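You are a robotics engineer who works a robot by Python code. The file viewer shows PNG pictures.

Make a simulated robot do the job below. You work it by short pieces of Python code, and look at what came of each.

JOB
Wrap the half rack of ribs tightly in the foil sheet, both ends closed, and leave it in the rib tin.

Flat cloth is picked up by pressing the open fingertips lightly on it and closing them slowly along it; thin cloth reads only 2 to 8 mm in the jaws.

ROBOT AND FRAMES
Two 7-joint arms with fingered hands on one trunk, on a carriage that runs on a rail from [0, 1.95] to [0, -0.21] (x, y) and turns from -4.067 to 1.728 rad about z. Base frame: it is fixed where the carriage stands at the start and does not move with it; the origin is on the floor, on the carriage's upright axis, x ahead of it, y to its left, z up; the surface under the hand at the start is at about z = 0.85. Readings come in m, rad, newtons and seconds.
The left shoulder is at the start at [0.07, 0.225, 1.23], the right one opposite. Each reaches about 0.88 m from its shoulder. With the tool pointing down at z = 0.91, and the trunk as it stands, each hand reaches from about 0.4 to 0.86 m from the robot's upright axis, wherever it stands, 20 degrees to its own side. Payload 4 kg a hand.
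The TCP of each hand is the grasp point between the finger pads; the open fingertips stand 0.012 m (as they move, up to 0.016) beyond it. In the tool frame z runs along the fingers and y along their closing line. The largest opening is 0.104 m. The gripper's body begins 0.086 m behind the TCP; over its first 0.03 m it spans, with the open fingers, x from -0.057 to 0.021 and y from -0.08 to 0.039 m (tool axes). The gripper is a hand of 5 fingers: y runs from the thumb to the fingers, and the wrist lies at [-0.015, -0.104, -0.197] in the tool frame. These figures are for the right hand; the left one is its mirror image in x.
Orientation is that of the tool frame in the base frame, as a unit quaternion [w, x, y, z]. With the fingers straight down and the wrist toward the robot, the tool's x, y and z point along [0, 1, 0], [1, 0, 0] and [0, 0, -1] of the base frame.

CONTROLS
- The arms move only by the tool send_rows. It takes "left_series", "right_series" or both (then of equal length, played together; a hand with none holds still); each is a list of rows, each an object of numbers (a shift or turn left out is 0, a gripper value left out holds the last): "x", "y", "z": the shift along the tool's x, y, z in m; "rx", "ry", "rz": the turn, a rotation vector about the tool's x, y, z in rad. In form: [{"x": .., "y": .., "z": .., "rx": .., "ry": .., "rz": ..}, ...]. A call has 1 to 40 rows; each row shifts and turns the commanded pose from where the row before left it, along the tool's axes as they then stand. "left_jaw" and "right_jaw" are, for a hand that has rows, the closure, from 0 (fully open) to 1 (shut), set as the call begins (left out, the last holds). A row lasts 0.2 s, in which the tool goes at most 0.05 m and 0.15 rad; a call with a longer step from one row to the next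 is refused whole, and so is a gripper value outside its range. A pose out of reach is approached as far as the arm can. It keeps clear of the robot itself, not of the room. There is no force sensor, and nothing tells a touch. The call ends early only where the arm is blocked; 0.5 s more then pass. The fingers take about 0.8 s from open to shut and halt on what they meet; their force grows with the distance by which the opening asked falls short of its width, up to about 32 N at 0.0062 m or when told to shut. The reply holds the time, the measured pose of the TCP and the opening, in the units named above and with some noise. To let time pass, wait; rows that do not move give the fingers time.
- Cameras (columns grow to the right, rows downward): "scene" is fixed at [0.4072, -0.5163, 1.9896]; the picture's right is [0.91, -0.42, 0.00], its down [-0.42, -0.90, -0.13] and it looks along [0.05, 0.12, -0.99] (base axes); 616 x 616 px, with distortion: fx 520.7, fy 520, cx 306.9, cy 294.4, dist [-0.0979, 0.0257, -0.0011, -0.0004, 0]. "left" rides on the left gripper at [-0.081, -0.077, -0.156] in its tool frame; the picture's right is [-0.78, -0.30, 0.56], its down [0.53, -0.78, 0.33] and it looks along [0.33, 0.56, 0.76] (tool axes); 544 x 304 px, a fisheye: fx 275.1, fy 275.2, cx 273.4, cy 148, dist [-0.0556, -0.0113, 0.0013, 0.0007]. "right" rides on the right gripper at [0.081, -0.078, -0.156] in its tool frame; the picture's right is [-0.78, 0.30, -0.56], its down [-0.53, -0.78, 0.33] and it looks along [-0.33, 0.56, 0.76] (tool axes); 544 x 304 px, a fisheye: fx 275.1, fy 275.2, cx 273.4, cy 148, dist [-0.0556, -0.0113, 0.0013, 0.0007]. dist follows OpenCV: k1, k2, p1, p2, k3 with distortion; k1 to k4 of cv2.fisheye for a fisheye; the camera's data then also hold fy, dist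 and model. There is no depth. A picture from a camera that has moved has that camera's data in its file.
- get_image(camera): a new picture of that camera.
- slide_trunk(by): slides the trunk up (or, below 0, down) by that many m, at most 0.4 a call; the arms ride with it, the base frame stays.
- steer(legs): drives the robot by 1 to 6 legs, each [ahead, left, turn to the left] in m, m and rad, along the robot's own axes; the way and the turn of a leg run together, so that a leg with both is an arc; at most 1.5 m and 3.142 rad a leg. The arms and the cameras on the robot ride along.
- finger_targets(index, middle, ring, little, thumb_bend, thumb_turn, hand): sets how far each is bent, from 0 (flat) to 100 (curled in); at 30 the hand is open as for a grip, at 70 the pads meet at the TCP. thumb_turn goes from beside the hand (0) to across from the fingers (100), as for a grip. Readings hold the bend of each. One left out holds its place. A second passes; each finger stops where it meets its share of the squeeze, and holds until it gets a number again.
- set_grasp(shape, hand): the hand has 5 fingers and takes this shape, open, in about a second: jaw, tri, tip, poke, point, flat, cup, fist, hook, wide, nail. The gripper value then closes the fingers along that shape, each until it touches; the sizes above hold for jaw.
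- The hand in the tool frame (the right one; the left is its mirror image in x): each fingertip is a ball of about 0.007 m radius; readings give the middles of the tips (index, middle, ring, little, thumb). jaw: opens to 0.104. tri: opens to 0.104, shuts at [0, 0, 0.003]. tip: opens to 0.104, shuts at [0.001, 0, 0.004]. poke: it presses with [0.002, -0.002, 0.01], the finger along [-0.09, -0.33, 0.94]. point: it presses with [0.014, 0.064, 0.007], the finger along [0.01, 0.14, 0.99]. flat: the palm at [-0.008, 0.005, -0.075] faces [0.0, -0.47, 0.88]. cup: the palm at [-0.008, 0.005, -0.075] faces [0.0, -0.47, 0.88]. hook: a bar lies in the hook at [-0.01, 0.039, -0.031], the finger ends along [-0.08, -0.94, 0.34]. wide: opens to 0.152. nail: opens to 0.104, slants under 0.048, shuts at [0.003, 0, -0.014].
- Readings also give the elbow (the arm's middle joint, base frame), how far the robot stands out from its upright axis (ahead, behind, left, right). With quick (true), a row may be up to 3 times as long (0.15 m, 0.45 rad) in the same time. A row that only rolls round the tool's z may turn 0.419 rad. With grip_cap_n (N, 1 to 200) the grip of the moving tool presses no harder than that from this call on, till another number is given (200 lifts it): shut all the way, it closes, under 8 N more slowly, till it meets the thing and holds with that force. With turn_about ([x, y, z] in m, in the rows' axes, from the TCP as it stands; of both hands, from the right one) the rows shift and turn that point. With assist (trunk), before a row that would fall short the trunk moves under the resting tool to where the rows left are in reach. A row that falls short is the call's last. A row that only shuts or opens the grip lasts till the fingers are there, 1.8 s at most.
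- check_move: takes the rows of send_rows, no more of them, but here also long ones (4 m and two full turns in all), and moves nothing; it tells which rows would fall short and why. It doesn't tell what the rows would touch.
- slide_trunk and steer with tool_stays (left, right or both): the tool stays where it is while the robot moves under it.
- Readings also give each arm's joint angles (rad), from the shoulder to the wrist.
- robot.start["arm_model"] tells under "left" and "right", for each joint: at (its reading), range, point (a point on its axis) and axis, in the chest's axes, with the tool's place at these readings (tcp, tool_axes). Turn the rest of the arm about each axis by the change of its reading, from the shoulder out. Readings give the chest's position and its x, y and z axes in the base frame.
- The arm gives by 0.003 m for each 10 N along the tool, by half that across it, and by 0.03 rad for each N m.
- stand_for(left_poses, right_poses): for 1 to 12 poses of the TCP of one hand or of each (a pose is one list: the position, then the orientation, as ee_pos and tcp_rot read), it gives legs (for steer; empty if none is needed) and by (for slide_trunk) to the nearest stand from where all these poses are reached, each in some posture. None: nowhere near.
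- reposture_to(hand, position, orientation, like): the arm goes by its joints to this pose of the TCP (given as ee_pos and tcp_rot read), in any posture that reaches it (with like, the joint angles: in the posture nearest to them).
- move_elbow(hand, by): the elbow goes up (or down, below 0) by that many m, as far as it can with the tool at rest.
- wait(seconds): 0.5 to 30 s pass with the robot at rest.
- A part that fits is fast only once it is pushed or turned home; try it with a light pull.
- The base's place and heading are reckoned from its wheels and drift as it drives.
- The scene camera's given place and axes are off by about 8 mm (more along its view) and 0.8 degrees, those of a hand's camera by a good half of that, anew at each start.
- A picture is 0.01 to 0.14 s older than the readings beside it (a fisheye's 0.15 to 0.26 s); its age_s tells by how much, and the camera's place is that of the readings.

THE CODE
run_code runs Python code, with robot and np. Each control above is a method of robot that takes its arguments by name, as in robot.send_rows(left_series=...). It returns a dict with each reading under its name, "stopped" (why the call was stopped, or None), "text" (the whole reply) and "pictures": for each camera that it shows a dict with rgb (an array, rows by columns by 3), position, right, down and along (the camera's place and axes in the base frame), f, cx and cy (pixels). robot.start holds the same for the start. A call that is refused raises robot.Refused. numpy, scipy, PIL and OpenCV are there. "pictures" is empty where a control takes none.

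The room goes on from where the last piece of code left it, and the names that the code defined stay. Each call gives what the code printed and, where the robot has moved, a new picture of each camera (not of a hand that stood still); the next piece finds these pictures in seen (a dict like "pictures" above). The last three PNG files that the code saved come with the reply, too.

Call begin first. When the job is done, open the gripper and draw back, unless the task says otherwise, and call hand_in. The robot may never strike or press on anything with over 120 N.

Request:
begin()

```text
The code runs in /workdir/runs/start0.
t: 0.0
left_ee_pos: [0.6005, -0.0928, 1.174]
left_tcp_rot: [0.0, 0.707, 0.707, 0.001]
left_grip_width: 0.1034
left_shape: jaw
left_bend: [30.0, 30.0, 30.0, 30.0, 30.0, 97.0]
left_fingertips: [[-0.0059, 0.0585, 0.0028], [0.0106, 0.0591, 0.0042], [0.0277, 0.0598, 0.0007], [0.0435, 0.0575, -0.0192], [-0.0004, -0.0596, 0.0016]]
left_joint angles: [1.593, -0.007, -1.154, 1.346, 0.857, -1.766, 1.145]
left_elbow: [0.4084, 0.2036, 1.2458]
right_ee_pos: [0.4223, -0.4609, 1.1059]
right_tcp_rot: [0.0, 0.707, 0.707, 0.0]
right_grip_width: 0.1033
right_shape: jaw
right_bend: [30.0, 30.0, 30.0, 30.0, 30.0, 97.0]
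right_fingertips: [[0.0064, 0.0578, 0.0028], [-0.0107, 0.0586, 0.0035], [-0.0277, 0.0588, 0.0001], [-0.0429, 0.0568, -0.0197], [0.0, -0.0595, 0.0015]]
right_joint angles: [0.606, 2.012, -0.63, 2.112, 1.677, -0.789, 0.36]
right_elbow: [0.0073, -0.5355, 1.3495]
trunk travel left (down, up): [-0.725, 0.215]
robot x, y, heading: [-0.0028, -0.0007, 0.006]
stands out: [0.676, 0.228, 2.17, 0.608]
chest position: [-0.0002, 0.0001, 1.2303]
chest axes: [[1.0, 0.0, 0.0], [0.0, 1.0, 0.0], [0.0, 0.0, 1.0]]
at 0 s; pictures: scene, right, left
```

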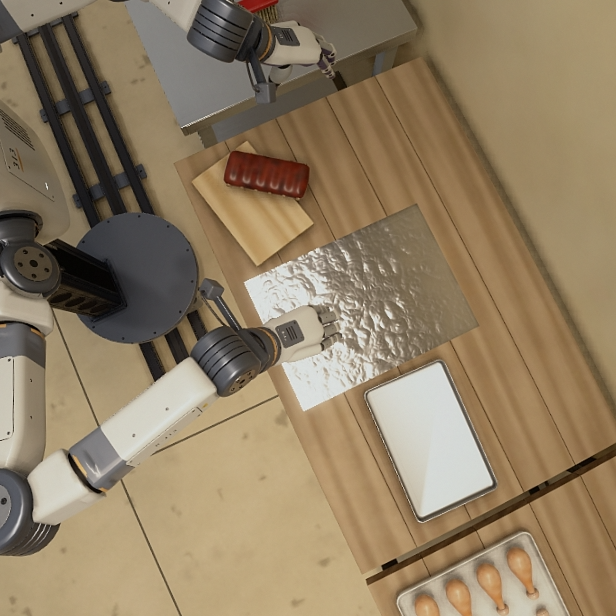

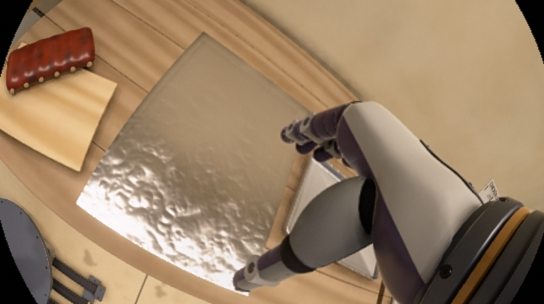

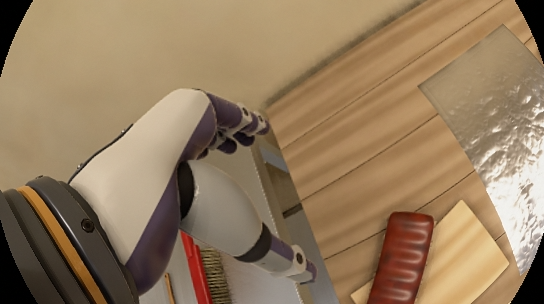

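```python
import numpy as np, cv2
from PIL import Image
from scipy.spatial.transform import Rotation as Rot
np.set_printoptions(precision=4, suppress=True, linewidth=160)
print(robot.start.keys())
P0=robot.start['pictures']
for k,v in P0.items():
    print(k, {a:(b if a!='rgb' else b.shape) for a,b in v.items()})
print(robot.start['arm_model'])
print(robot.start['text'])
def save(img,name,s=2,crop=None):
    a=img if isinstance(img,np.ndarray) else img['rgb']
    if crop: a=a[crop[1]:crop[3],crop[0]:crop[2]]
    a=cv2.resize(np.ascontiguousarray(a),None,fx=s,fy=s,interpolation=cv2.INTER_CUBIC)
    Image.fromarray(a).save(name)
save(P0['scene'],'s.png',3,(160,100,540,540))
save(P0['right'],'r.png',2.5)
save(P0['left'],'l.png',2.5)
```

```text
dict_keys(['stopped', 'text', 't', 'left_ee_pos', 'left_tcp_rot', 'left_grip_width', 'left_shape', 'left_bend', 'left_fingertips', 'left_joint angles', 'left_elbow', 'right_ee_pos', 'right_tcp_rot', 'right_grip_width', 'right_shape', 'right_bend', 'right_fingertips', 'right_joint angles', 'right_elbow', 'trunk travel left (down, up)', 'robot x, y, heading', 'stands out', 'chest position', 'chest axes', 'pictures', 'arm_model'])
scene {'position': array([ 0.4072, -0.5163,  1.9896]), 'right': array([ 0.9075, -0.4201,  0.    ]), 'down': array([-0.4166, -0.8999, -0.1286]), 'along': array([ 0.054 ,  0.1167, -0.9917]), 'f': 520.7, 'cx': 306.9, 'cy': 294.4, 'fy': 520.0, 'dist': array([-0.0979,  0.0257, -0.0011, -0.0004,  0.    ]), 'model': 'radial', 'age_s': 0.043, 'rgb': (616, 616, 3)}
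right {'position': array([ 0.344 , -0.3786,  1.2629]), 'right': array([ 0.2957, -0.7768,  0.556 ]), 'down': array([-0.777 , -0.5342, -0.333 ]), 'along': array([ 0.5556, -0.3335, -0.7616]), 'f': 275.1, 'cx': 273.4, 'cy': 148.0, 'fy': 275.2, 'dist': array([-0.0556, -0.0113,  0.0013,  0.0007]), 'model': 'fisheye', 'age_s': 0.16, 'rgb': (304, 544, 3)}
left {'position': array([ 0.5229, -0.1731,  1.3293]), 'right': array([-0.2964, -0.7762, -0.5564]), 'down': array([-0.7772,  0.5346, -0.3317]), 'along': array([ 0.555 ,  0.3341, -0.7618]), 'f': 275.1, 'cx': 273.4, 'cy': 148.0, 'fy': 275.2, 'dist': array([-0.0556, -0.0113,  0.0013,  0.0007]), 'model': 'fisheye', 'age_s': 0.196, 'rgb': (304, 544, 3)}
{'left': {'at': [1.59314, -0.0075, -1.15384, 1.34617, 0.85608, -1.76697, 1.14476], 'range': [[-1.15192, 2.96706], [-0.40143, 2.56563], [-2.56563, 2.56563], [0.03491, 2.51327], [-2.86234, 2.86234], [-2.00713, 2.00713], [-3.00197, 3.00197]], 'point': [[0.07, 0.155, 0.0], [0.07, 0.225, 0.0], [0.1719, 0.2242, 0.0023], [0.4096, 0.2041, 0.0157], [0.4503, 0.1166, 0.0552], [0.4954, -0.0777, 0.1422], [0.5285, -0.0777, 0.0982]], 'axis': [[0.0, -1.0, 0.0], [-0.0224, 0.0, 0.9998], [-0.9997, 0.0075, -0.0224], [0.0174, -0.405, -0.9142], [-0.2072, 0.893, -0.3995], [-0.7274, -0.4137, -0.5475], [-0.6012, -0.0004, 0.7991]], 'slides': [False, False, False, False, False, False, False], 'tcp': [0.5997, -0.0926, -0.0551], 'tool_axes': [[-0.0006, 1.0, 0.0], [1.0, 0.0006, -0.0008], [-0.0008, 0.0, -1.0]]}, 'right': {'at': [0.60476, 2.01202, -0.62919, 2.1122, 1.67674, -0.78976, 0.36024], 'range': [[-1.15192, 2.96706], [-0.40143, 2.56563], [-2.56563, 2.56563], [0.03491, 2.51327], [-2.86234, 2.86234], [-2.00713, 2.00713], [-3.00197, 3.00197]], 'point': [[0.07, -0.155, 0.0], [0.07, -0.225, 0.0], [0.0452, -0.3172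, 0.0358], [0.0068, -0.5375, 0.1199], [0.1103, -0.5299, 0.1095], [0.318, -0.4754, 0.0742], [0.3511, -0.4754, 0.0303]], 'axis': [[0.0, -1.0, 0.0], [-0.8226, 0.0, -0.5686], [-0.2428, -0.9042, 0.3513], [0.0685, 0.3453, 0.936], [0.9544, 0.2505, -0.1622], [0.2817, -0.9359, 0.2116], [0.6018, 0.0005, -0.7987]], 'slides': [False, False, False, False, False, False, False], 'tcp': [0.4224, -0.4603, -0.123], 'tool_axes': [[-0.0001, 1.0, 0.0006], [1.0, 0.0001, 0.0], [0.0, 0.0006, -1.0]]}}
t: 0.0
left_ee_pos: [0.6005, -0.0928, 1.174]
left_tcp_rot: [0.0, 0.707, 0.707, 0.001]
left_grip_width: 0.1034
left_shape: jaw
left_bend: [30.0, 30.0, 30.0, 30.0, 30.0, 97.0]
left_fingertips: [[-0.0059, 0.0585, 0.0028], [0.0106, 0.0591, 0.0042], [0.0277, 0.0598, 0.0007], [0.0435, 0.0575, -0.0192], [-0.0004, -0.0596, 0.0016]]
left_joint angles: [1.593, -0.007, -1.154, 1.346, 0.857, -1.766, 1.145]
left_elbow: [0.4084, 0.2036, 1.2458]
right_ee_pos: [0.4223, -0.4609, 1.1059]
right_tcp_rot: [0.0, 0.707, 0.707, 0.0]
right_grip_width: 0.1033
right_shape: jaw
right_bend: [30.0, 30.0, 30.0, 30.0, 30.0, 97.0]
right_fingertips: [[0.0064, 0.0578, 0.0028], [-0.0107, 0.0586, 0.0035], [-0.0277, 0.0588, 0.0001], [-0.0429, 0.0568, -0.0197], [0.0, -0.0595, 0.0015]]
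right_joint angles: [0.606, 2.012, -0.63, 2.112, 1.677, -0.789, 0.36]
right_elbow: [0.0073, -0.5355, 1.3495]
trunk travel left (down, up): [-0.725, 0.215]
robot x, y, heading: [-0.0028, -0.0007, 0.006]
stands out: [0.676, 0.228, 2.17, 0.608]
chest position: [-0.0002, 0.0001, 1.2303]
chest axes: [[1.0, 0.0, 0.0], [0.0, 1.0, 0.0], [0.0, 0.0, 1.0]]
at 0 s; pictures: s.png, r.png, l.png
```

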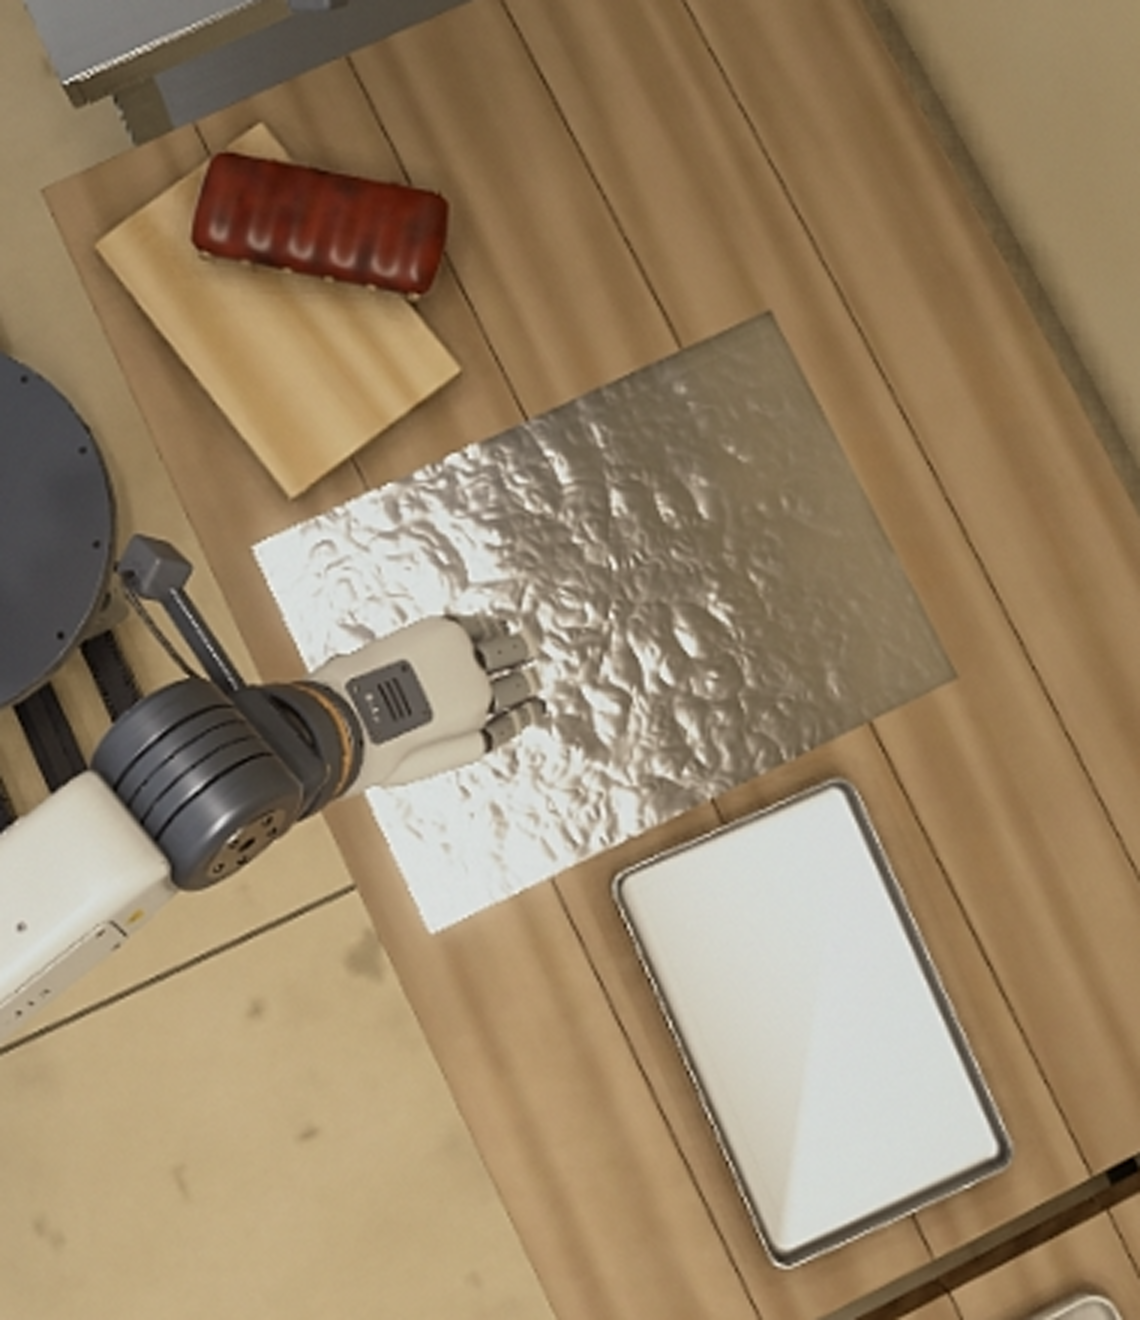

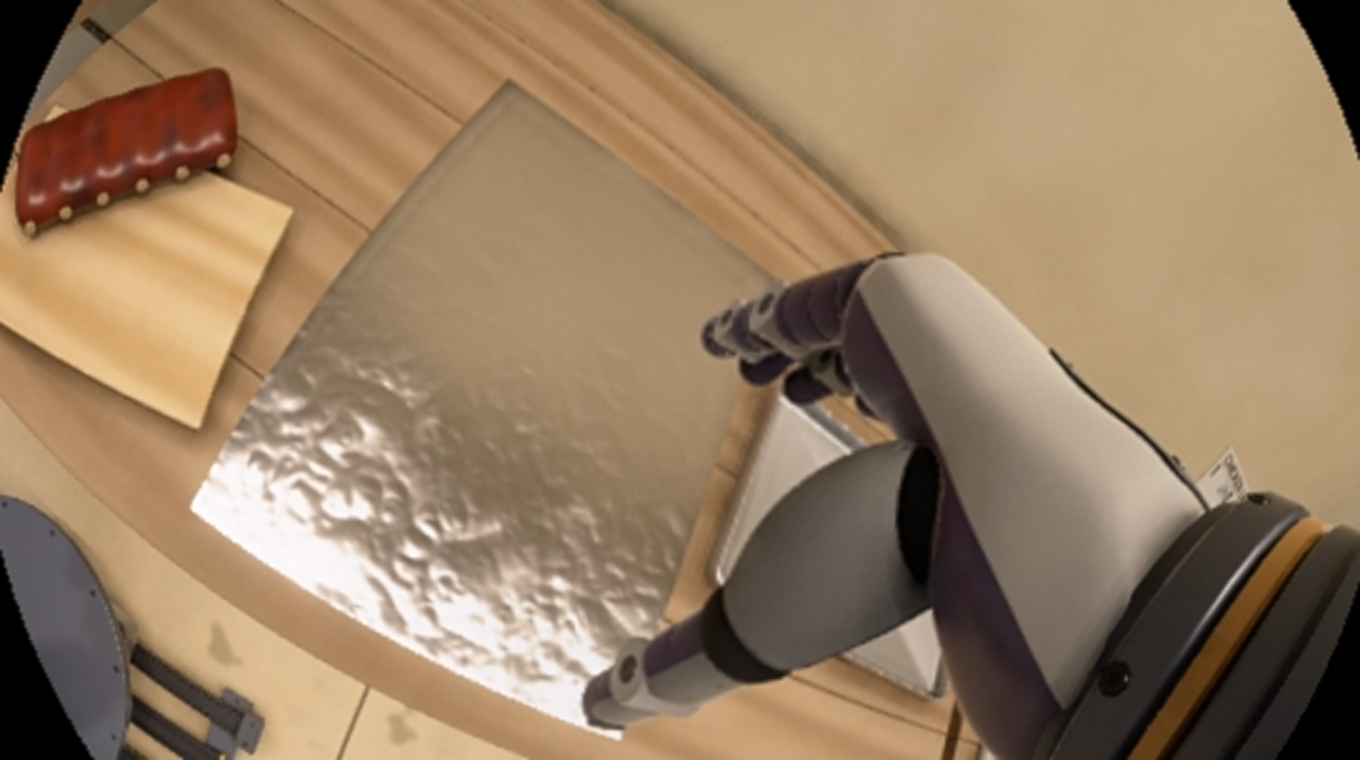

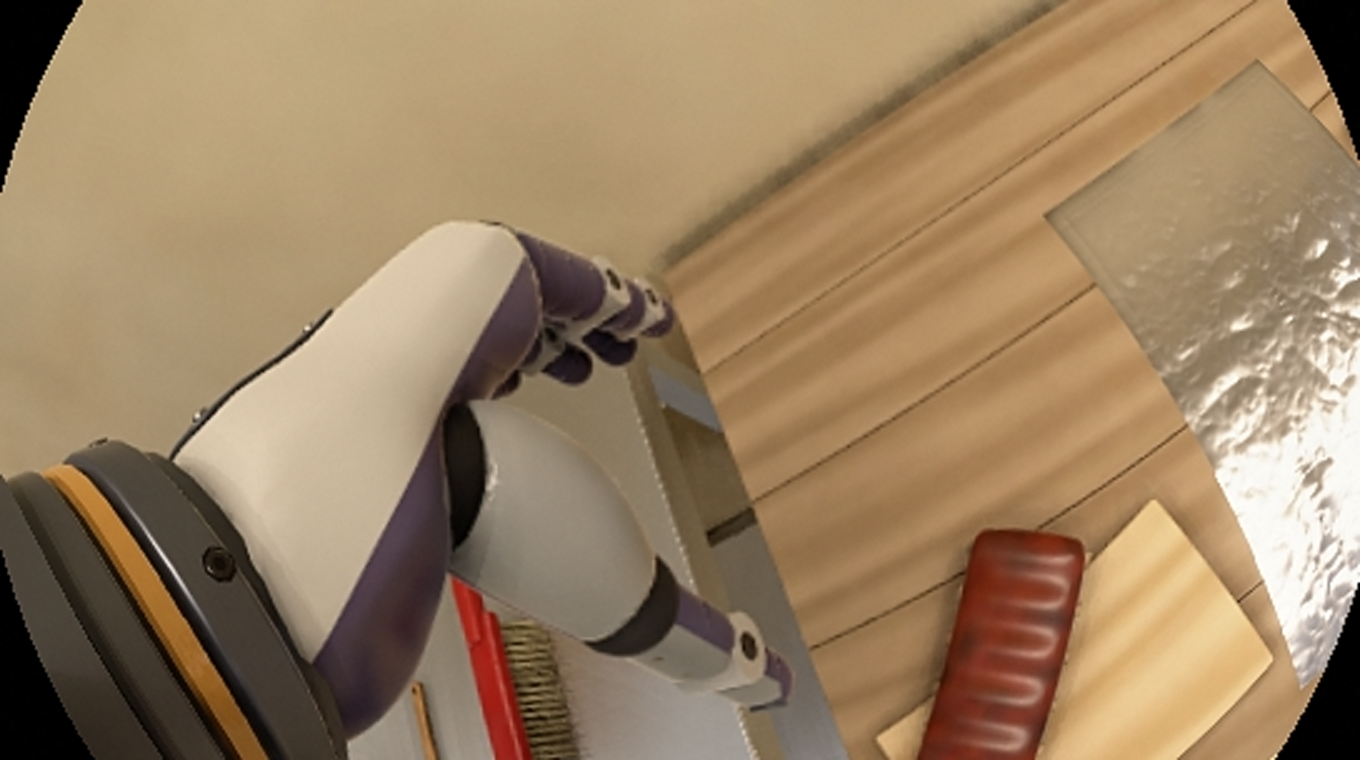

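```python
def camR(c): return np.array([c['right'],c['down'],c['along']])
def proj(c,P):
    P=np.asarray(P,float); sh=P.shape[:-1]
    Q=(P.reshape(-1,3)-c['position'])@camR(c).T
    d=c['dist']
    if c['model']=='fisheye':
        r=np.hypot(Q[:,0],Q[:,1])+1e-12; th=np.arctan2(r,Q[:,2])
        td=th*(1+d[0]*th**2+d[1]*th**4+d[2]*th**6+d[3]*th**8)
        x=Q[:,0]/r*td; y=Q[:,1]/r*td
        x[th>1.5]=99
    else:
        a=Q[:,0]/Q[:,2]; b=Q[:,1]/Q[:,2]; r2=a*a+b*b
        k=1+d[0]*r2+d[1]*r2**2+d[4]*r2**3
        x=a*k+2*d[2]*a*b+d[3]*(r2+2*a*a); y=b*k+d[2]*(r2+2*b*b)+2*d[3]*a*b
    return np.stack([c['f']*x+c['cx'],c['fy']*y+c['cy']],-1).reshape(*sh,2)
def ray(c,uv):
    K=np.array([[c['f'],0,c['cx']],[0,c['fy'],c['cy']],[0,0,1]])
    p=np.array(uv,float).reshape(-1,1,2)
    if c['model']=='fisheye': q=cv2.fisheye.undistortPoints(p,K,np.array(c['dist'],float))
    else: q=cv2.undistortPoints(p,K,np.array(c['dist'],float))
    q=q.reshape(-1,2); v=np.c_[q,np.ones(len(q))]@camR(c)
    return v/np.linalg.norm(v,axis=1,keepdims=True)
def onz(c,uv,z):
    v=ray(c,uv); t=(z-c['position'][2])/v[:,2]
    return c['position']+v*t[:,None]
def tri(obs):
    A=np.zeros((3,3));b=np.zeros(3);L=[]
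    for c,uv in obs:
        v=ray(c,uv)[0]; M=np.eye(3)-np.outer(v,v); A+=M; b+=M@c['position']; L.append((M,c['position']))
    p=np.linalg.solve(A,b)
    return p,[round(float(np.linalg.norm(M@(p-o))),4) for M,o in L]
def ortho(c,z,xr=(0.25,0.85),yr=(-0.72,-0.1),s=1600,grid=0.05):
    # up = +x, left=+y
    H=int((xr[1]-xr[0])*s);W=int((yr[1]-yr[0])*s)
    X=xr[1]-(np.arange(H)+.5)/s; Y=yr[1]-(np.arange(W)+.5)/s
    XX,YY=np.meshgrid(X,Y,indexing='ij')
    uv=proj(c,np.stack([XX,YY,np.full_like(XX,z)],-1)).astype(np.float32)
    im=cv2.remap(c['rgb'],uv[...,0],uv[...,1],cv2.INTER_CUBIC)
    if grid:
        ov=im.copy()
        for x in np.arange(np.ceil(xr[0]/grid-1e-6)*grid,xr[1],grid):
            r=int((xr[1]-x)*s); cv2.line(ov,(0,r),(W,r),(0,255,255),1); cv2.putText(im,'%.2f'%x,(2,r-2),0,0.45,(0,0,255),1);cv2.putText(ov,'%.2f'%x,(2,r-2),0,0.45,(0,0,255),1)
        for y in np.arange(np.ceil(yr[0]/grid-1e-6)*grid,yr[1],grid):
            q=int((yr[1]-y)*s); cv2.line(ov,(q,0),(q,H),(0,255,255),1); cv2.putText(im,'%.2f'%y,(q+2,12),0,0.45,(0,0,255),1);cv2.putText(ov,'%.2f'%y,(q+2,12),0,0.45,(0,0,255),1)
        im=cv2.addWeighted(im,0.7,ov,0.3,0)
    return im
S,Rr,Ll=P0['scene'],P0['right'],P0['left']
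def su(u,v): return (160+(u+.5)/3-.5,100+(v+.5)/3-.5)
def hu(u,v): return ((u+.5)/2.5-.5,(v+.5)/2.5-.5)
print('far-left',tri([(S,su(771,311)),(Rr,hu(509,79)),(Ll,hu(1045,214))]),tri([(Rr,hu(509,79)),(Ll,hu(1045,214))]))
print('near-left',tri([(S,su(252,547)),(Rr,hu(191,508)),(Ll,hu(1302,688))]),tri([(Rr,hu(191,508)),(Ll,hu(1302,688))]))
print('far-right',tri([(S,su(958,677)),(Ll,hu(1256,59))]))
print('near-right',tri([(S,su(432,933)),(Rr,hu(621,740))]))
print('board',tri([(S,su(461,370)),(Rr,hu(294,210)),(Ll,hu(1153,499))]),tri([(S,su(292,497)),(Rr,hu(199,429)),(Ll,hu(1273,658))]))
for c,pts in [(S,[su(771,311),su(252,547),su(958,677),su(432,933)]),(Rr,[hu(509,79),hu(191,508),hu(621,740)]),(Ll,[hu(1045,214),hu(1302,688),hu(1256,59)])]:
    print(onz(c,pts,0.85))
save(ortho(S,0.85,(0.15,0.95),(-1.05,0.05),1100),'s.png',1)
save(ortho(Rr,0.85,(0.15,0.95),(-1.05,0.05),1100),'r.png',1)
save(ortho(Ll,0.85,(0.15,0.95),(-1.05,0.05),1100),'l.png',1)
```

```text
far-left (array([ 0.7839, -0.302 ,  0.8639]), [0.005, 0.0045, 0.0055]) (array([ 0.7975, -0.3041,  0.8503]), [0.0, 0.0])
near-left (array([ 0.3624, -0.2999,  0.8457]), [0.0092, 0.0044, 0.0049]) (array([ 0.367 , -0.3009,  0.8464]), [0.0005, 0.0005])
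far-right (array([ 0.7883, -0.604 ,  0.8552]), [0.0038, 0.0038])
near-right (array([ 0.3604, -0.6076,  0.8592]), [0.0035, 0.0035])
board (array([ 0.557 , -0.2478,  0.8691]), [0.0091, 0.0047, 0.0062]) (array([ 0.4046, -0.2816,  0.8595]), [0.0091, 0.0041, 0.0051])
[[ 0.7837 -0.2974  0.85  ]
 [ 0.3537 -0.2981  0.85  ]
 [ 0.7861 -0.6053  0.85  ]
 [ 0.3566 -0.609   0.85  ]]
[[ 0.7978 -0.3041  0.85  ]
 [ 0.3665 -0.3013  0.85  ]
 [ 0.3643 -0.612   0.85  ]]
[[ 0.7977 -0.3042  0.85  ]
 [ 0.3686 -0.3002  0.85  ]
 [ 0.7954 -0.6086  0.85  ]]
at 0 s; pictures: s.png, r.png, l.png
```

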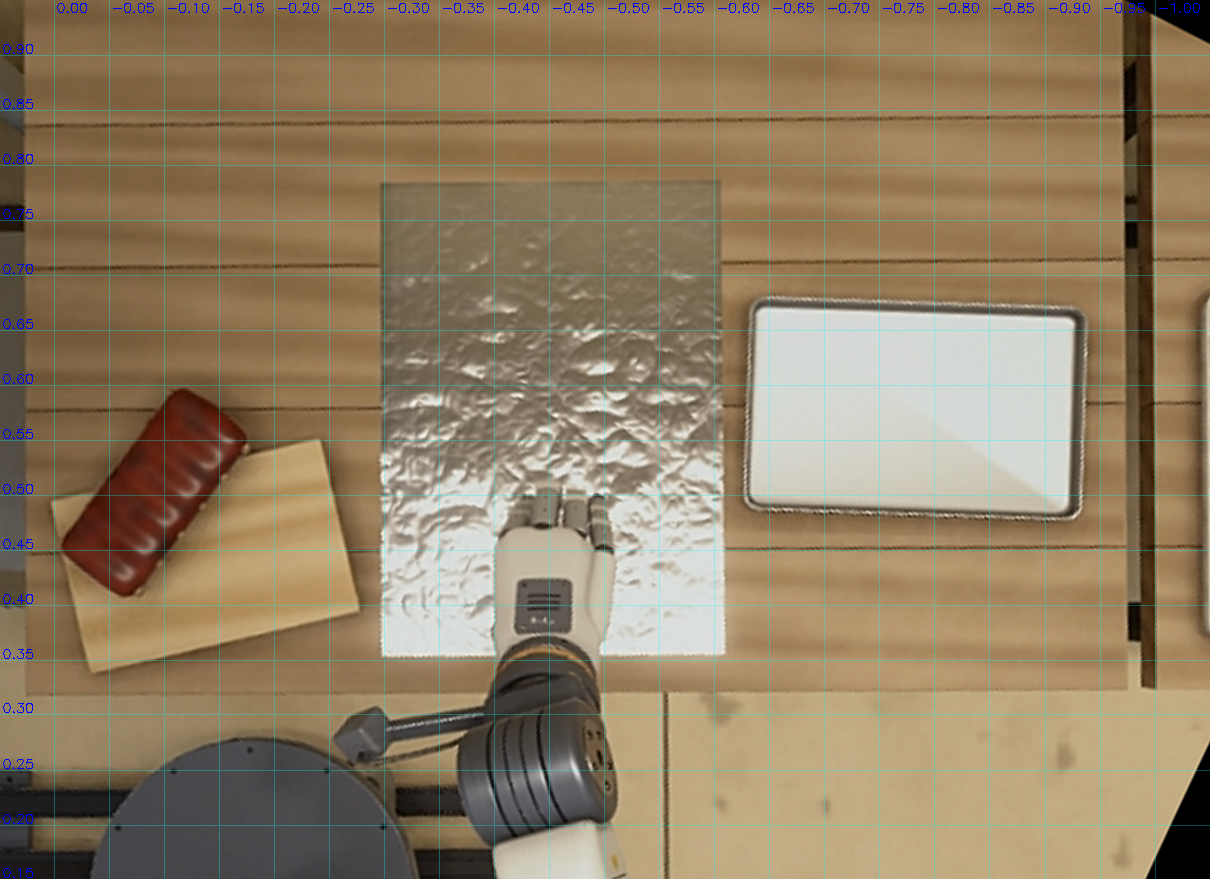

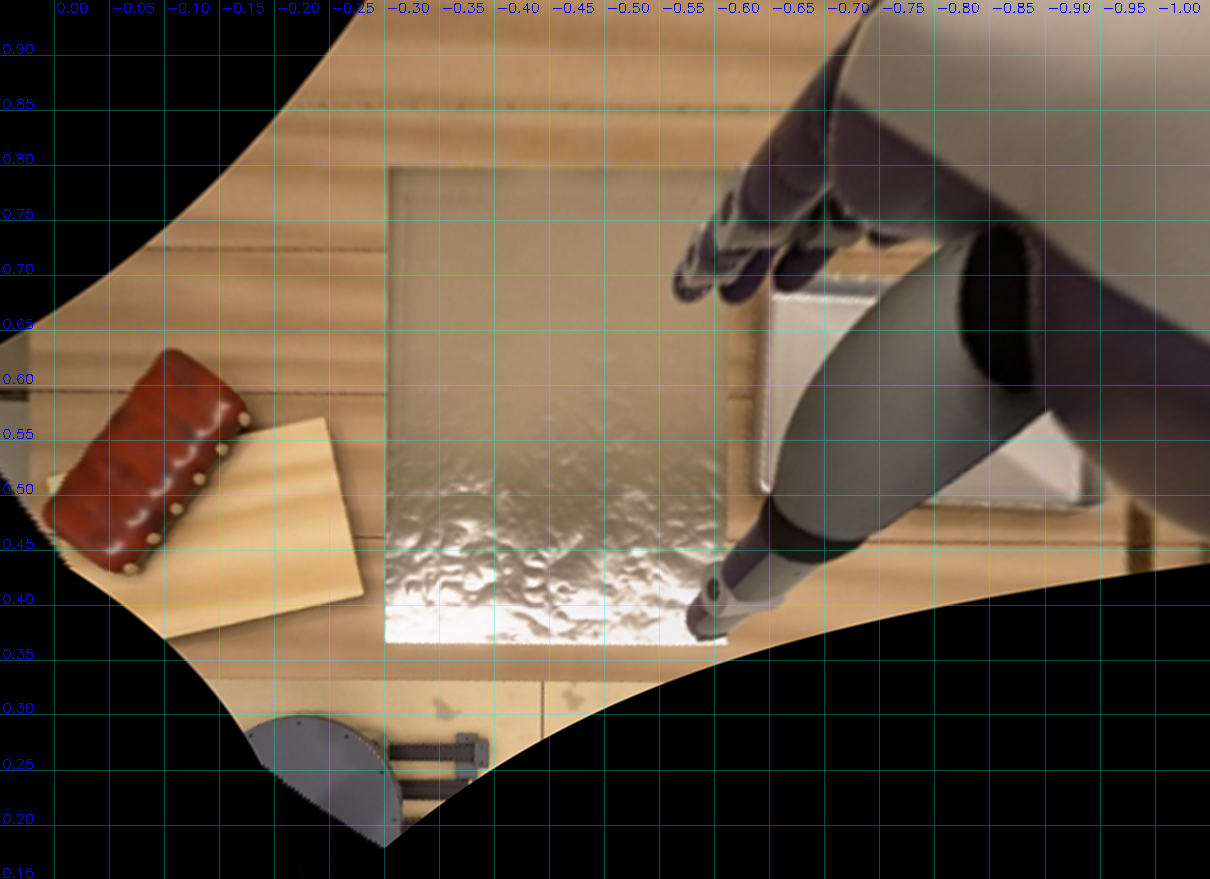

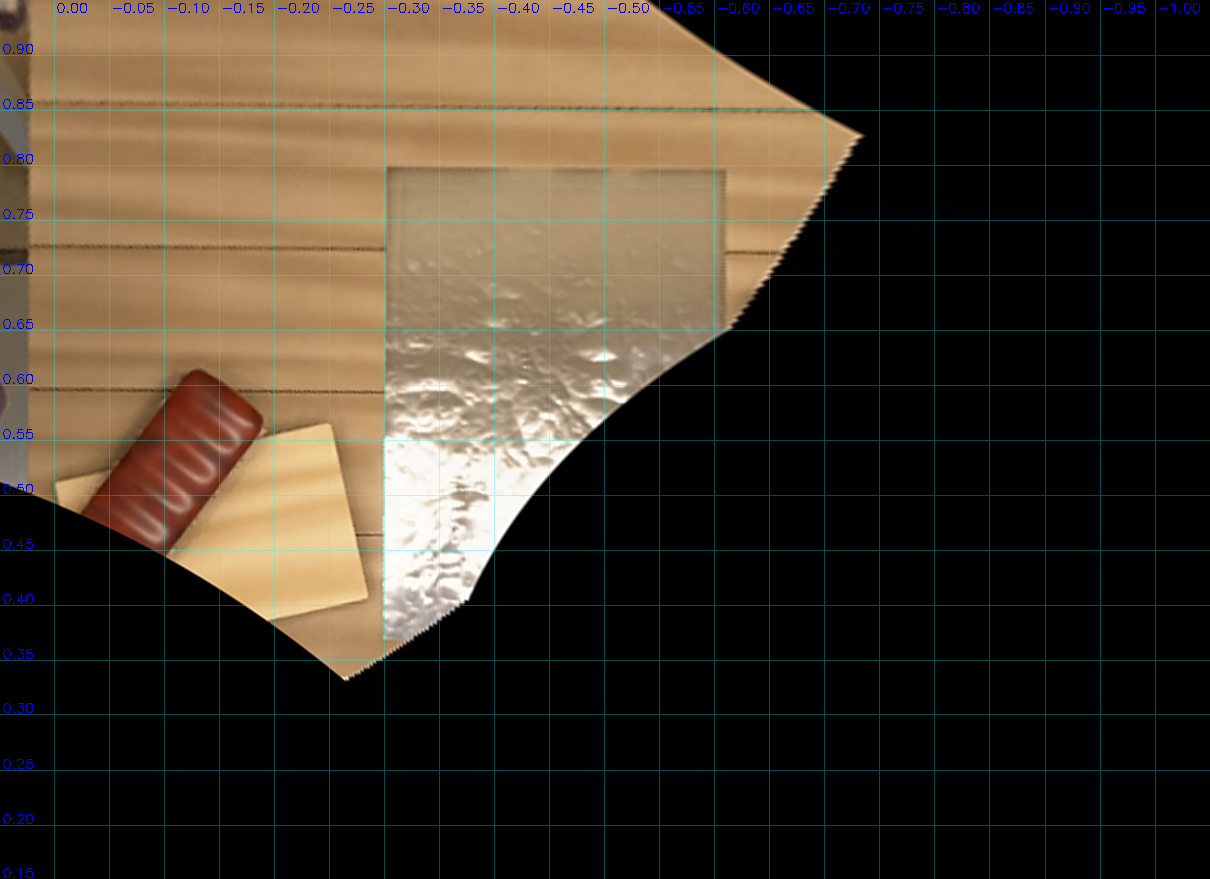

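```python
ST=dict(robot.start)
def q2R(q): return Rot.from_quat([q[1],q[2],q[3],q[0]]).as_matrix()
def R2q(R):
    q=Rot.from_matrix(R).as_quat(); return [float(q[3]),float(q[0]),float(q[1]),float(q[2])]
RD=np.array([[0,1,0],[1,0,0],[0,0,-1.]]).T
def ori(yaw=0,pitch=0,roll=0):
    # yaw: heading of tool y (deg); pitch>0: fingers (tool z) swing toward +tool y (forward); roll about tool y
    return Rot.from_euler('z',yaw,degrees=True).as_matrix()@RD@Rot.from_euler('x',-pitch,degrees=True).as_matrix()@Rot.from_euler('y',roll,degrees=True).as_matrix()
def meas(h): return np.array(ST[h+'_ee_pos'],float),q2R(ST[h+'_tcp_rot'])
CMD={h:meas(h) for h in ('left','right')}
def upd(r):
    for k,v in r.items():
        if k!='pictures': ST[k]=v
    if r.get('stopped'): print('STOPPED:',r['stopped'])
    return r
def sync(h=None):
    for k in ([h] if h else ('left','right')): CMD[k]=meas(k)
def mkrows(start,poses):
    p,R=start; rows=[]
    for p2,R2 in poses:
        d=R.T@(np.array(p2)-p); rv=Rot.from_matrix(R.T@R2).as_rotvec()
        rows.append(dict(x=float(d[0]),y=float(d[1]),z=float(d[2]),rx=float(rv[0]),ry=float(rv[1]),rz=float(rv[2])))
        p,R=np.array(p2,float),R2
    return rows
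def nsteps(a,b,v,w):
    return max(1,int(np.ceil(max(np.linalg.norm(np.array(b[0])-a[0])/v,Rot.from_matrix(a[1].T@b[1]).magnitude()/w)-1e-9)))
def interp(a,b,n):
    rv=Rot.from_matrix(a[1].T@b[1]).as_rotvec()
    return [(np.array(a[0])+(np.array(b[0])-a[0])*t,a[1]@Rot.from_rotvec(rv*t).as_matrix()) for t in np.arange(1,n+1)/n]
def plan(L=None,R=None,v=0.03,w=0.12):
    W={h:x for h,x in (('left',L),('right',R)) if x is not None}
    for h in W:
        if isinstance(W[h],tuple): W[h]=[W[h]]
    n=max(len(x) for x in W.values()); cur={h:CMD[h] for h in W}; out={h:[] for h in W}
    for i in range(n):
        tg={}
        for h in W:
            t=W[h][min(i,len(W[h])-1)]
            tg[h]=(np.array(t[0],float) if t[0] is not None else cur[h][0],t[1] if t[1] is not None else cur[h][1])
        k=max(nsteps(cur[h],tg[h],v,w) for h in W)
        for h in W: out[h]+=interp(cur[h],tg[h],k); cur[h]=tg[h]
    return out
def rep(hs=('left','right')):
    for h in hs:
        p,R=meas(h)
        print(h,'pos',p,'err mm',np.round((p-CMD[h][0])*1000,1),'rot err',np.round(Rot.from_matrix(R@CMD[h][1].T).as_rotvec(),3),'w',ST[h+'_grip_width'],'bend',ST[h+'_bend'])
def go(L=None,R=None,v=0.03,w=0.12,lj=None,rj=None,quiet=False,**kw):
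    out=plan(L,R,v,w); n=len(next(iter(out.values())))
    for s in range(0,n,40):
        a={}
        for h in out: a[h+'_series']=mkrows(CMD[h],out[h][s:s+40])
        if s==0:
            if lj is not None: a['left_jaw']=float(lj)
            if rj is not None: a['right_jaw']=float(rj)
        r=upd(robot.send_rows(**a,**kw))
        for h in out: CMD[h]=out[h][s:s+40][-1]
        if r['stopped']:
            print(r['text'][:600]); rep(out.keys()); raise RuntimeError('stopped')
    if not quiet: rep(out.keys())
    return r
def chk(L=None,R=None,v=0.2,w=0.5):
    out=plan(L,R,v,w)
    r=robot.check_move(**{h+'_series':mkrows(CMD[h],out[h]) for h in out})
    print(r['text'][:700]); return r
def img(c): 
    r=robot.get_image(camera=c); upd(r); return r['pictures'][c]
chk(L=([0.50,0.22,1.2],ori(-20)),R=([0.48,-0.15,1.08],ori(52)))
go(L=([0.50,0.22,1.2],ori(-20)))
r=go(R=([0.48,-0.15,1.08],ori(52)))
print(r['text'])
```

```text
every row is in reach
left fingertips at the last pose, as now bent (base frame): [[0.552, 0.195, 1.197], [0.558, 0.21, 1.196], [0.565, 0.226, 1.2], [0.567, 0.241, 1.219], [0.444, 0.24, 1.199]]
right fingertips at the last pose, as now bent (base frame): [[0.511, -0.1, 1.078], [0.525, -0.11, 1.077], [0.538, -0.12, 1.081], [0.549, -0.131, 1.1], [0.444, -0.196, 1.079]]
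left pos [0.4987 0.2211 1.2007] err mm [-1.3  1.1  0.7] rot err [-0.003  0.     0.004] w 0.1037 bend [30.0, 30.0, 30.0, 30.0, 30.0, 97.0]
right pos [ 0.4803 -0.1479  1.0808] err mm [0.3 2.1 0.8] rot err [-0.003 -0.003 -0.001] w 0.1036 bend [30.0, 30.0, 30.0, 30.0, 30.0, 97.0]
t: 5.5
left_ee_pos: [0.4991, 0.2234, 1.1997]
left_tcp_rot: [0.001, 0.818, 0.575, -0.001]
left_grip_width: 0.1037
left_shape: jaw
left_bend: [30.0, 30.0, 30.0, 30.0, 30.0, 97.0]
left_fingertips: [[-0.0059, 0.0585, 0.0028], [0.0106, 0.0591, 0.0042], [0.0277, 0.0598, 0.0007], [0.0435, 0.0575, -0.0192], [-0.0004, -0.0596, 0.0016]]
left_joint angles: [1.574, 1.04, -1.018, 2.051, 1.436, -1.55, 0.635]
left_elbow: [0.257, 0.5114, 1.2416]
right_ee_pos: [0.4803, -0.1479, 1.0808]
right_tcp_rot: [0.002, 0.326, 0.946, -0.001]
right_grip_width: 0.1036
right_shape: jaw
right_bend: [30.0, 30.0, 30.0, 30.0, 30.0, 97.0]
right_fingertips: [[0.0064, 0.0578, 0.0028], [-0.0107, 0.0586, 0.0035], [-0.0277, 0.0588, 0.0001], [-0.0429, 0.0568, -0.0197], [0.0, -0.0595, 0.0015]]
right_joint angles: [0.935, 0.787, -0.606, 2.108, 1.306, -1.546, 0.115]
right_elbow: [0.2808, -0.4566, 1.095]
right joints allow a turn about the tool's z of: [3.142, -3.142]
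trunk travel left (down, up): [-0.725, 0.215]
robot x, y, heading: [-0.0028, -0.0007, 0.006]
stands out: [0.577, 0.228, 2.17, 0.537]
chest position: [-0.0004, 0.0004, 1.2317]
chest axes: [[1.0, 0.0, -0.0002], [0.0, 1.0, -0.0004], [0.0002, 0.0004, 1.0]]
at 6 s; pictures: scene, right, left
```

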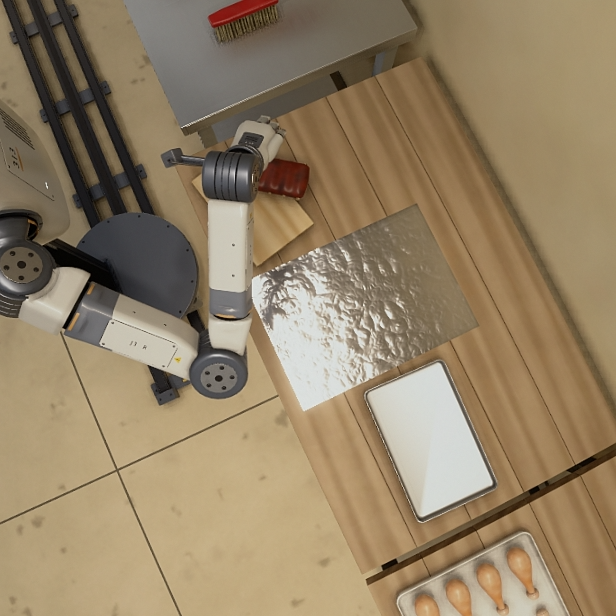

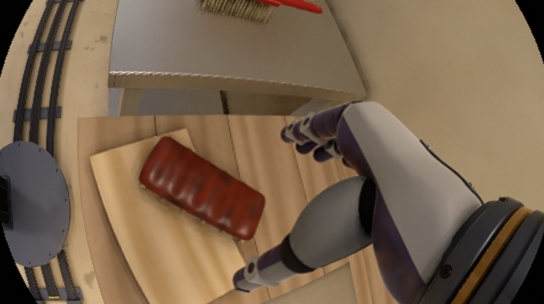

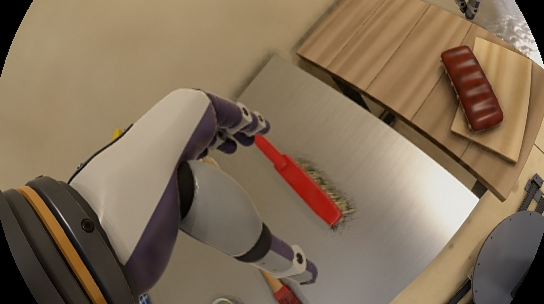

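```python
from scipy.optimize import least_squares
P1={k:dict(v) for k,v in seen.items()}
FC=np.array([[0.7975,-0.304,0.851],[0.367,-0.301,0.851],[0.795,-0.610,0.851],[0.3645,-0.610,0.851]])
uvs=np.array([su(771,311),su(252,547),su(958,677),su(432,933)])
def adj(c,x):
    c=dict(c); Q=Rot.from_rotvec(x[:3]).as_matrix()
    for k in ('right','down','along'): c[k]=Q@np.array(c[k])
    c['position']=np.array(c['position'])+x[3:]; return c
f=lambda x: np.r_[(proj(adj(S,x),FC)-uvs).ravel()/0.7,x[:3]/0.012,x[3:]/0.008]
XS=least_squares(f,np.zeros(6)).x; print(XS,f(XS))
def sc(c=None): return adj(c if c is not None else img('scene'),XS)
def redmask(c):
    a=c['rgb'].astype(float); m=(a[...,1]<0.52*a[...,0])&(a[...,0]>35)
    return m.astype(np.uint8)
views=[sc(S),Rr,P1['right'],P1['left']]
hulls=[]
for c in views:
    m=cv2.morphologyEx(redmask(c),cv2.MORPH_CLOSE,np.ones((3,3)))
    m=cv2.morphologyEx(m,cv2.MORPH_OPEN,np.ones((3,3)))
    n,lab=cv2.connectedComponents(m); u=proj(c,[0.52,-0.10,0.89]).astype(int)
    sub=lab[u[1]-6:u[1]+7,u[0]-6:u[0]+7]; k=np.bincount(sub[sub>0]).argmax()
    ys,xs=np.nonzero(lab==k); hulls.append(np.c_[xs,ys].astype(float))
dirs=np.array([[np.cos(a),np.sin(a)] for a in np.linspace(0,2*np.pi,32,endpoint=False)])
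sph=Rot.random(150,random_state=0).apply([1,0,0])
def rbox(x):
    cx,cy,cz,yaw,l,w,h,r=x[:8]
    pts=np.array([[a*(l/2-r),b*(w/2-r),c*(h/2-r)] for a in np.linspace(-1,1,5) for b in(-1,1) for c in(-1,1)])
    pts=(pts[:,None]+r*sph[None]).reshape(-1,3)
    return Rot.from_euler('z',yaw).apply(pts)+[cx,cy,cz]
def fr(x):
    o=[]
    for c,hh in zip(views,hulls):
        o.append(((proj(c,rbox(x))@dirs.T).max(0)-(hh@dirs.T).max(0)-0.5))
    return np.concatenate(o)
s=least_squares(fr,[0.52,-0.1,0.885,-0.65,0.175,0.08,0.04,0.012],x_scale=[.01,.01,.01,.1,.01,.01,.01,.01]); print(s.x,np.degrees(s.x[3]),np.std(s.fun))
RIB=s.x
save(P1['right'],'r.png',5,(80,110,300,260)); save(P1['left'],'l.png',6,(400,10,544,180))
```

```text
[-0.0007 -0.0072 -0.0111  0.0019 -0.001  -0.0017] [ 0.8638 -0.0223  0.6031  0.3948 -0.5505 -0.7077 -0.8243  0.3275 -0.0577 -0.6039 -0.9255  0.2338 -0.1299 -0.2105]
[ 0.5129 -0.1077  0.8861 -0.6526  0.1826  0.0784  0.0288  0.0144] -37.39181196712333 0.5377619227862573
at 6 s; pictures: r.png, l.png
```

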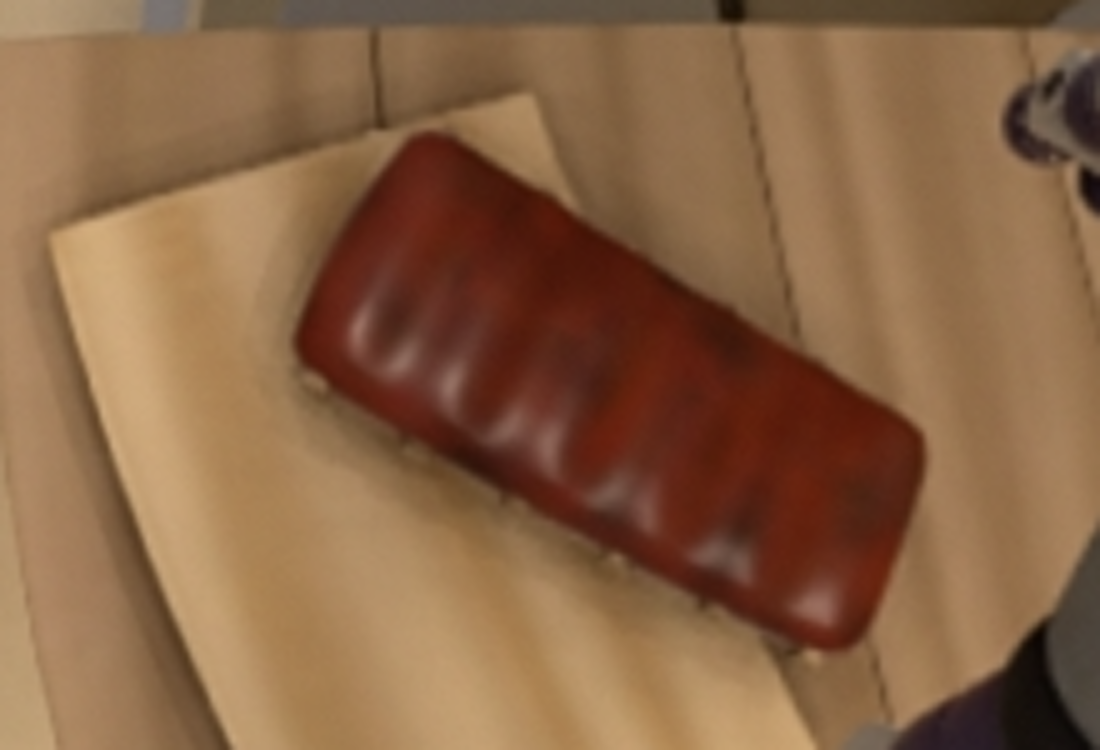

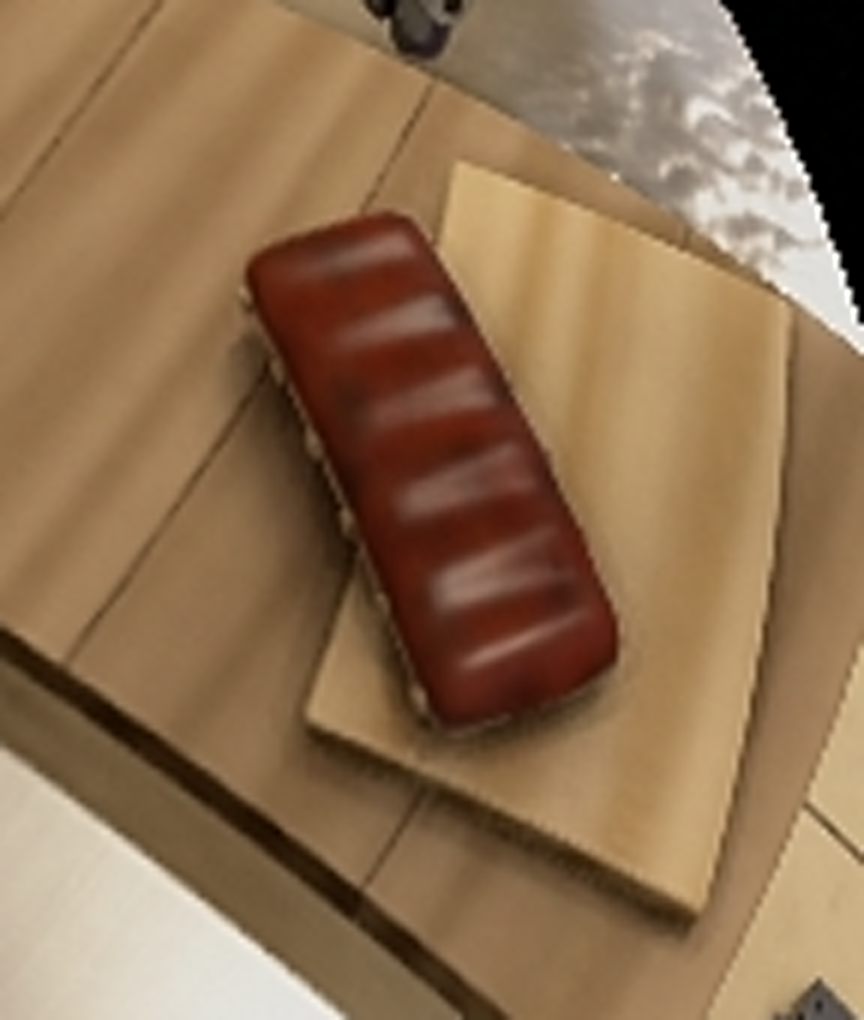

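```python
def cu(u,v,s,x0=0,y0=0): return (x0+(u+.5)/s-.5,y0+(v+.5)/s-.5)
S0=sc(S)
print(tri([(S0,su(461,370)),(Rr,hu(294,210)),(Ll,hu(1153,499)),(P1['left'],cu(458,160,6,400,10))]))
print(tri([(S0,su(292,497)),(Rr,hu(199,429)),(Ll,hu(1273,658)),(P1['left'],cu(793,310,6,400,10))]))
print(tri([(S0,su(96,246)),(P1['right'],cu(50,235,5,80,110)),(P1['left'],cu(697,915,6,400,10))]))
print(tri([(S0,su(263,123)),(P1['right'],cu(532,94,5,80,110)),(P1['left'],cu(306,718,6,400,10))]))
Rg=ori(52.6)
pg=np.array([0.513,-0.108,0.885])+Rg[:,0]*0.005
r=go(R=([pg[0],pg[1],0.935],Rg))
c=img('right'); save(c,'r.png',2.5)
```

```text
(array([ 0.5613, -0.2491,  0.866 ]), [0.0005, 0.0015, 0.003, 0.0028])
(array([ 0.4074, -0.2827,  0.8624]), [0.002, 0.0014, 0.0029, 0.0046])
(array([ 0.3546, -0.0413,  0.8635]), [0.0015, 0.0013, 0.001])
(array([ 0.508 , -0.0081,  0.8672]), [0.0018, 0.0015, 0.0018])
right pos [ 0.5098 -0.1043  0.9355] err mm [0.8 0.7 0.5] rot err [-0.001 -0.004 -0.003] w 0.1036 bend [30.0, 30.0, 30.0, 30.0, 30.0, 97.0]
at 7 s; pictures: scene, right, r.png
```

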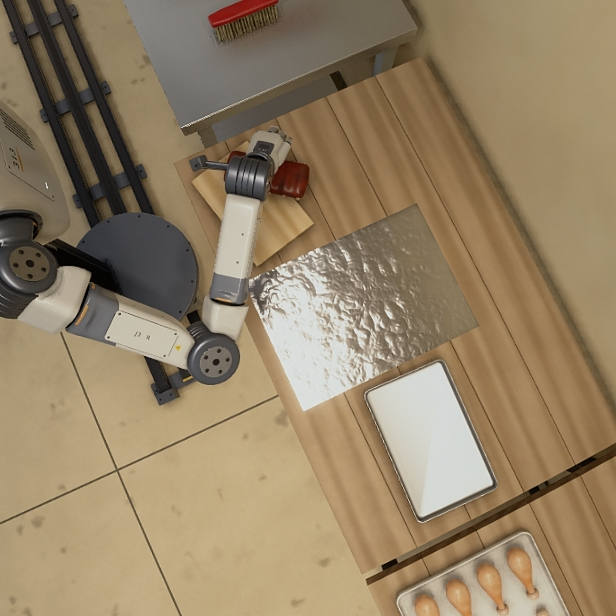

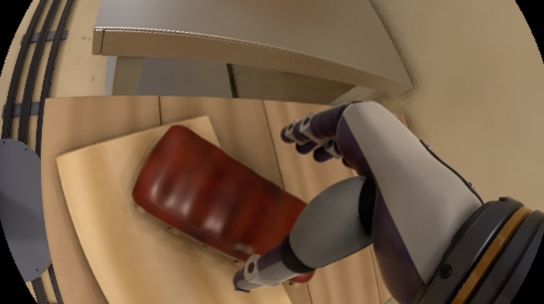

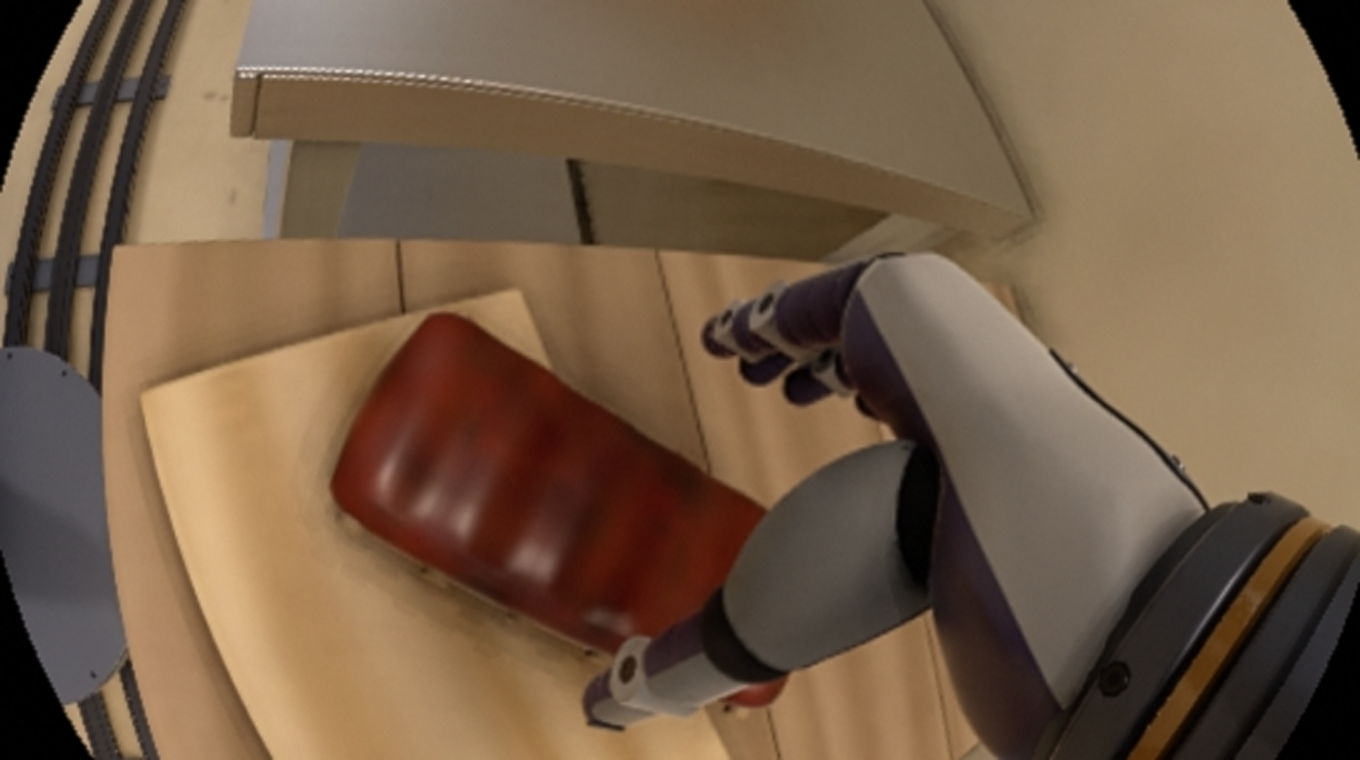

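```python
def tips(h):
    p,R=meas(h); return p+np.array(ST[h+'_fingertips'])@R.T
print(proj(c,tips('right'))*2.5+0.75)
go(R=([pg[0],pg[1],0.881],Rg),v=0.012)
save(img('right'),'a.png',2)
go(R=[(None,None)]*7,rj=1.0,grip_cap_n=20)
print(tips('right'))
save(img('right'),'b.png',2)
go(R=([pg[0],pg[1],0.90],Rg),v=0.006)
go(R=([pg[0],pg[1],0.94],Rg),v=0.012)
save(img('right'),'c.png',2)
```

```text
[[720.2628 331.5802]
 [758.574  359.0472]
 [801.6235 382.1854]
 [872.5889 391.8752]
 [615.1629 693.835 ]]
right pos [ 0.5085 -0.1044  0.8821] err mm [-0.5  0.6  1.1] rot err [-0.001 -0.004 -0.003] w 0.1036 bend [30.0, 30.0, 30.0, 30.0, 30.0, 97.0]
right pos [ 0.5084 -0.1046  0.8823] err mm [-0.6  0.4  1.3] rot err [ 0.001 -0.003 -0.001] w 0.0797 bend [40.0, 40.0, 40.0, 43.0, 40.0, 99.0]
[[ 0.5317 -0.065   0.8779]
 [ 0.5456 -0.075   0.8784]
 [ 0.5586 -0.0853  0.8814]
 [ 0.5681 -0.095   0.8951]
 [ 0.481  -0.1408  0.8788]]
right pos [ 0.5106 -0.1035  0.9019] err mm [1.6 1.5 1.9] rot err [-0.002  0.001 -0.003] w 0.0792 bend [40.0, 40.0, 40.0, 43.0, 40.0, 99.0]
right pos [ 0.5094 -0.1044  0.9405] err mm [0.4 0.6 0.5] rot err [-0.002  0.001 -0.003] w 0.0791 bend [40.0, 40.0, 40.0, 43.0, 41.0, 99.0]
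at 13 s; pictures: scene, right, a.png, b.png, c.png
```

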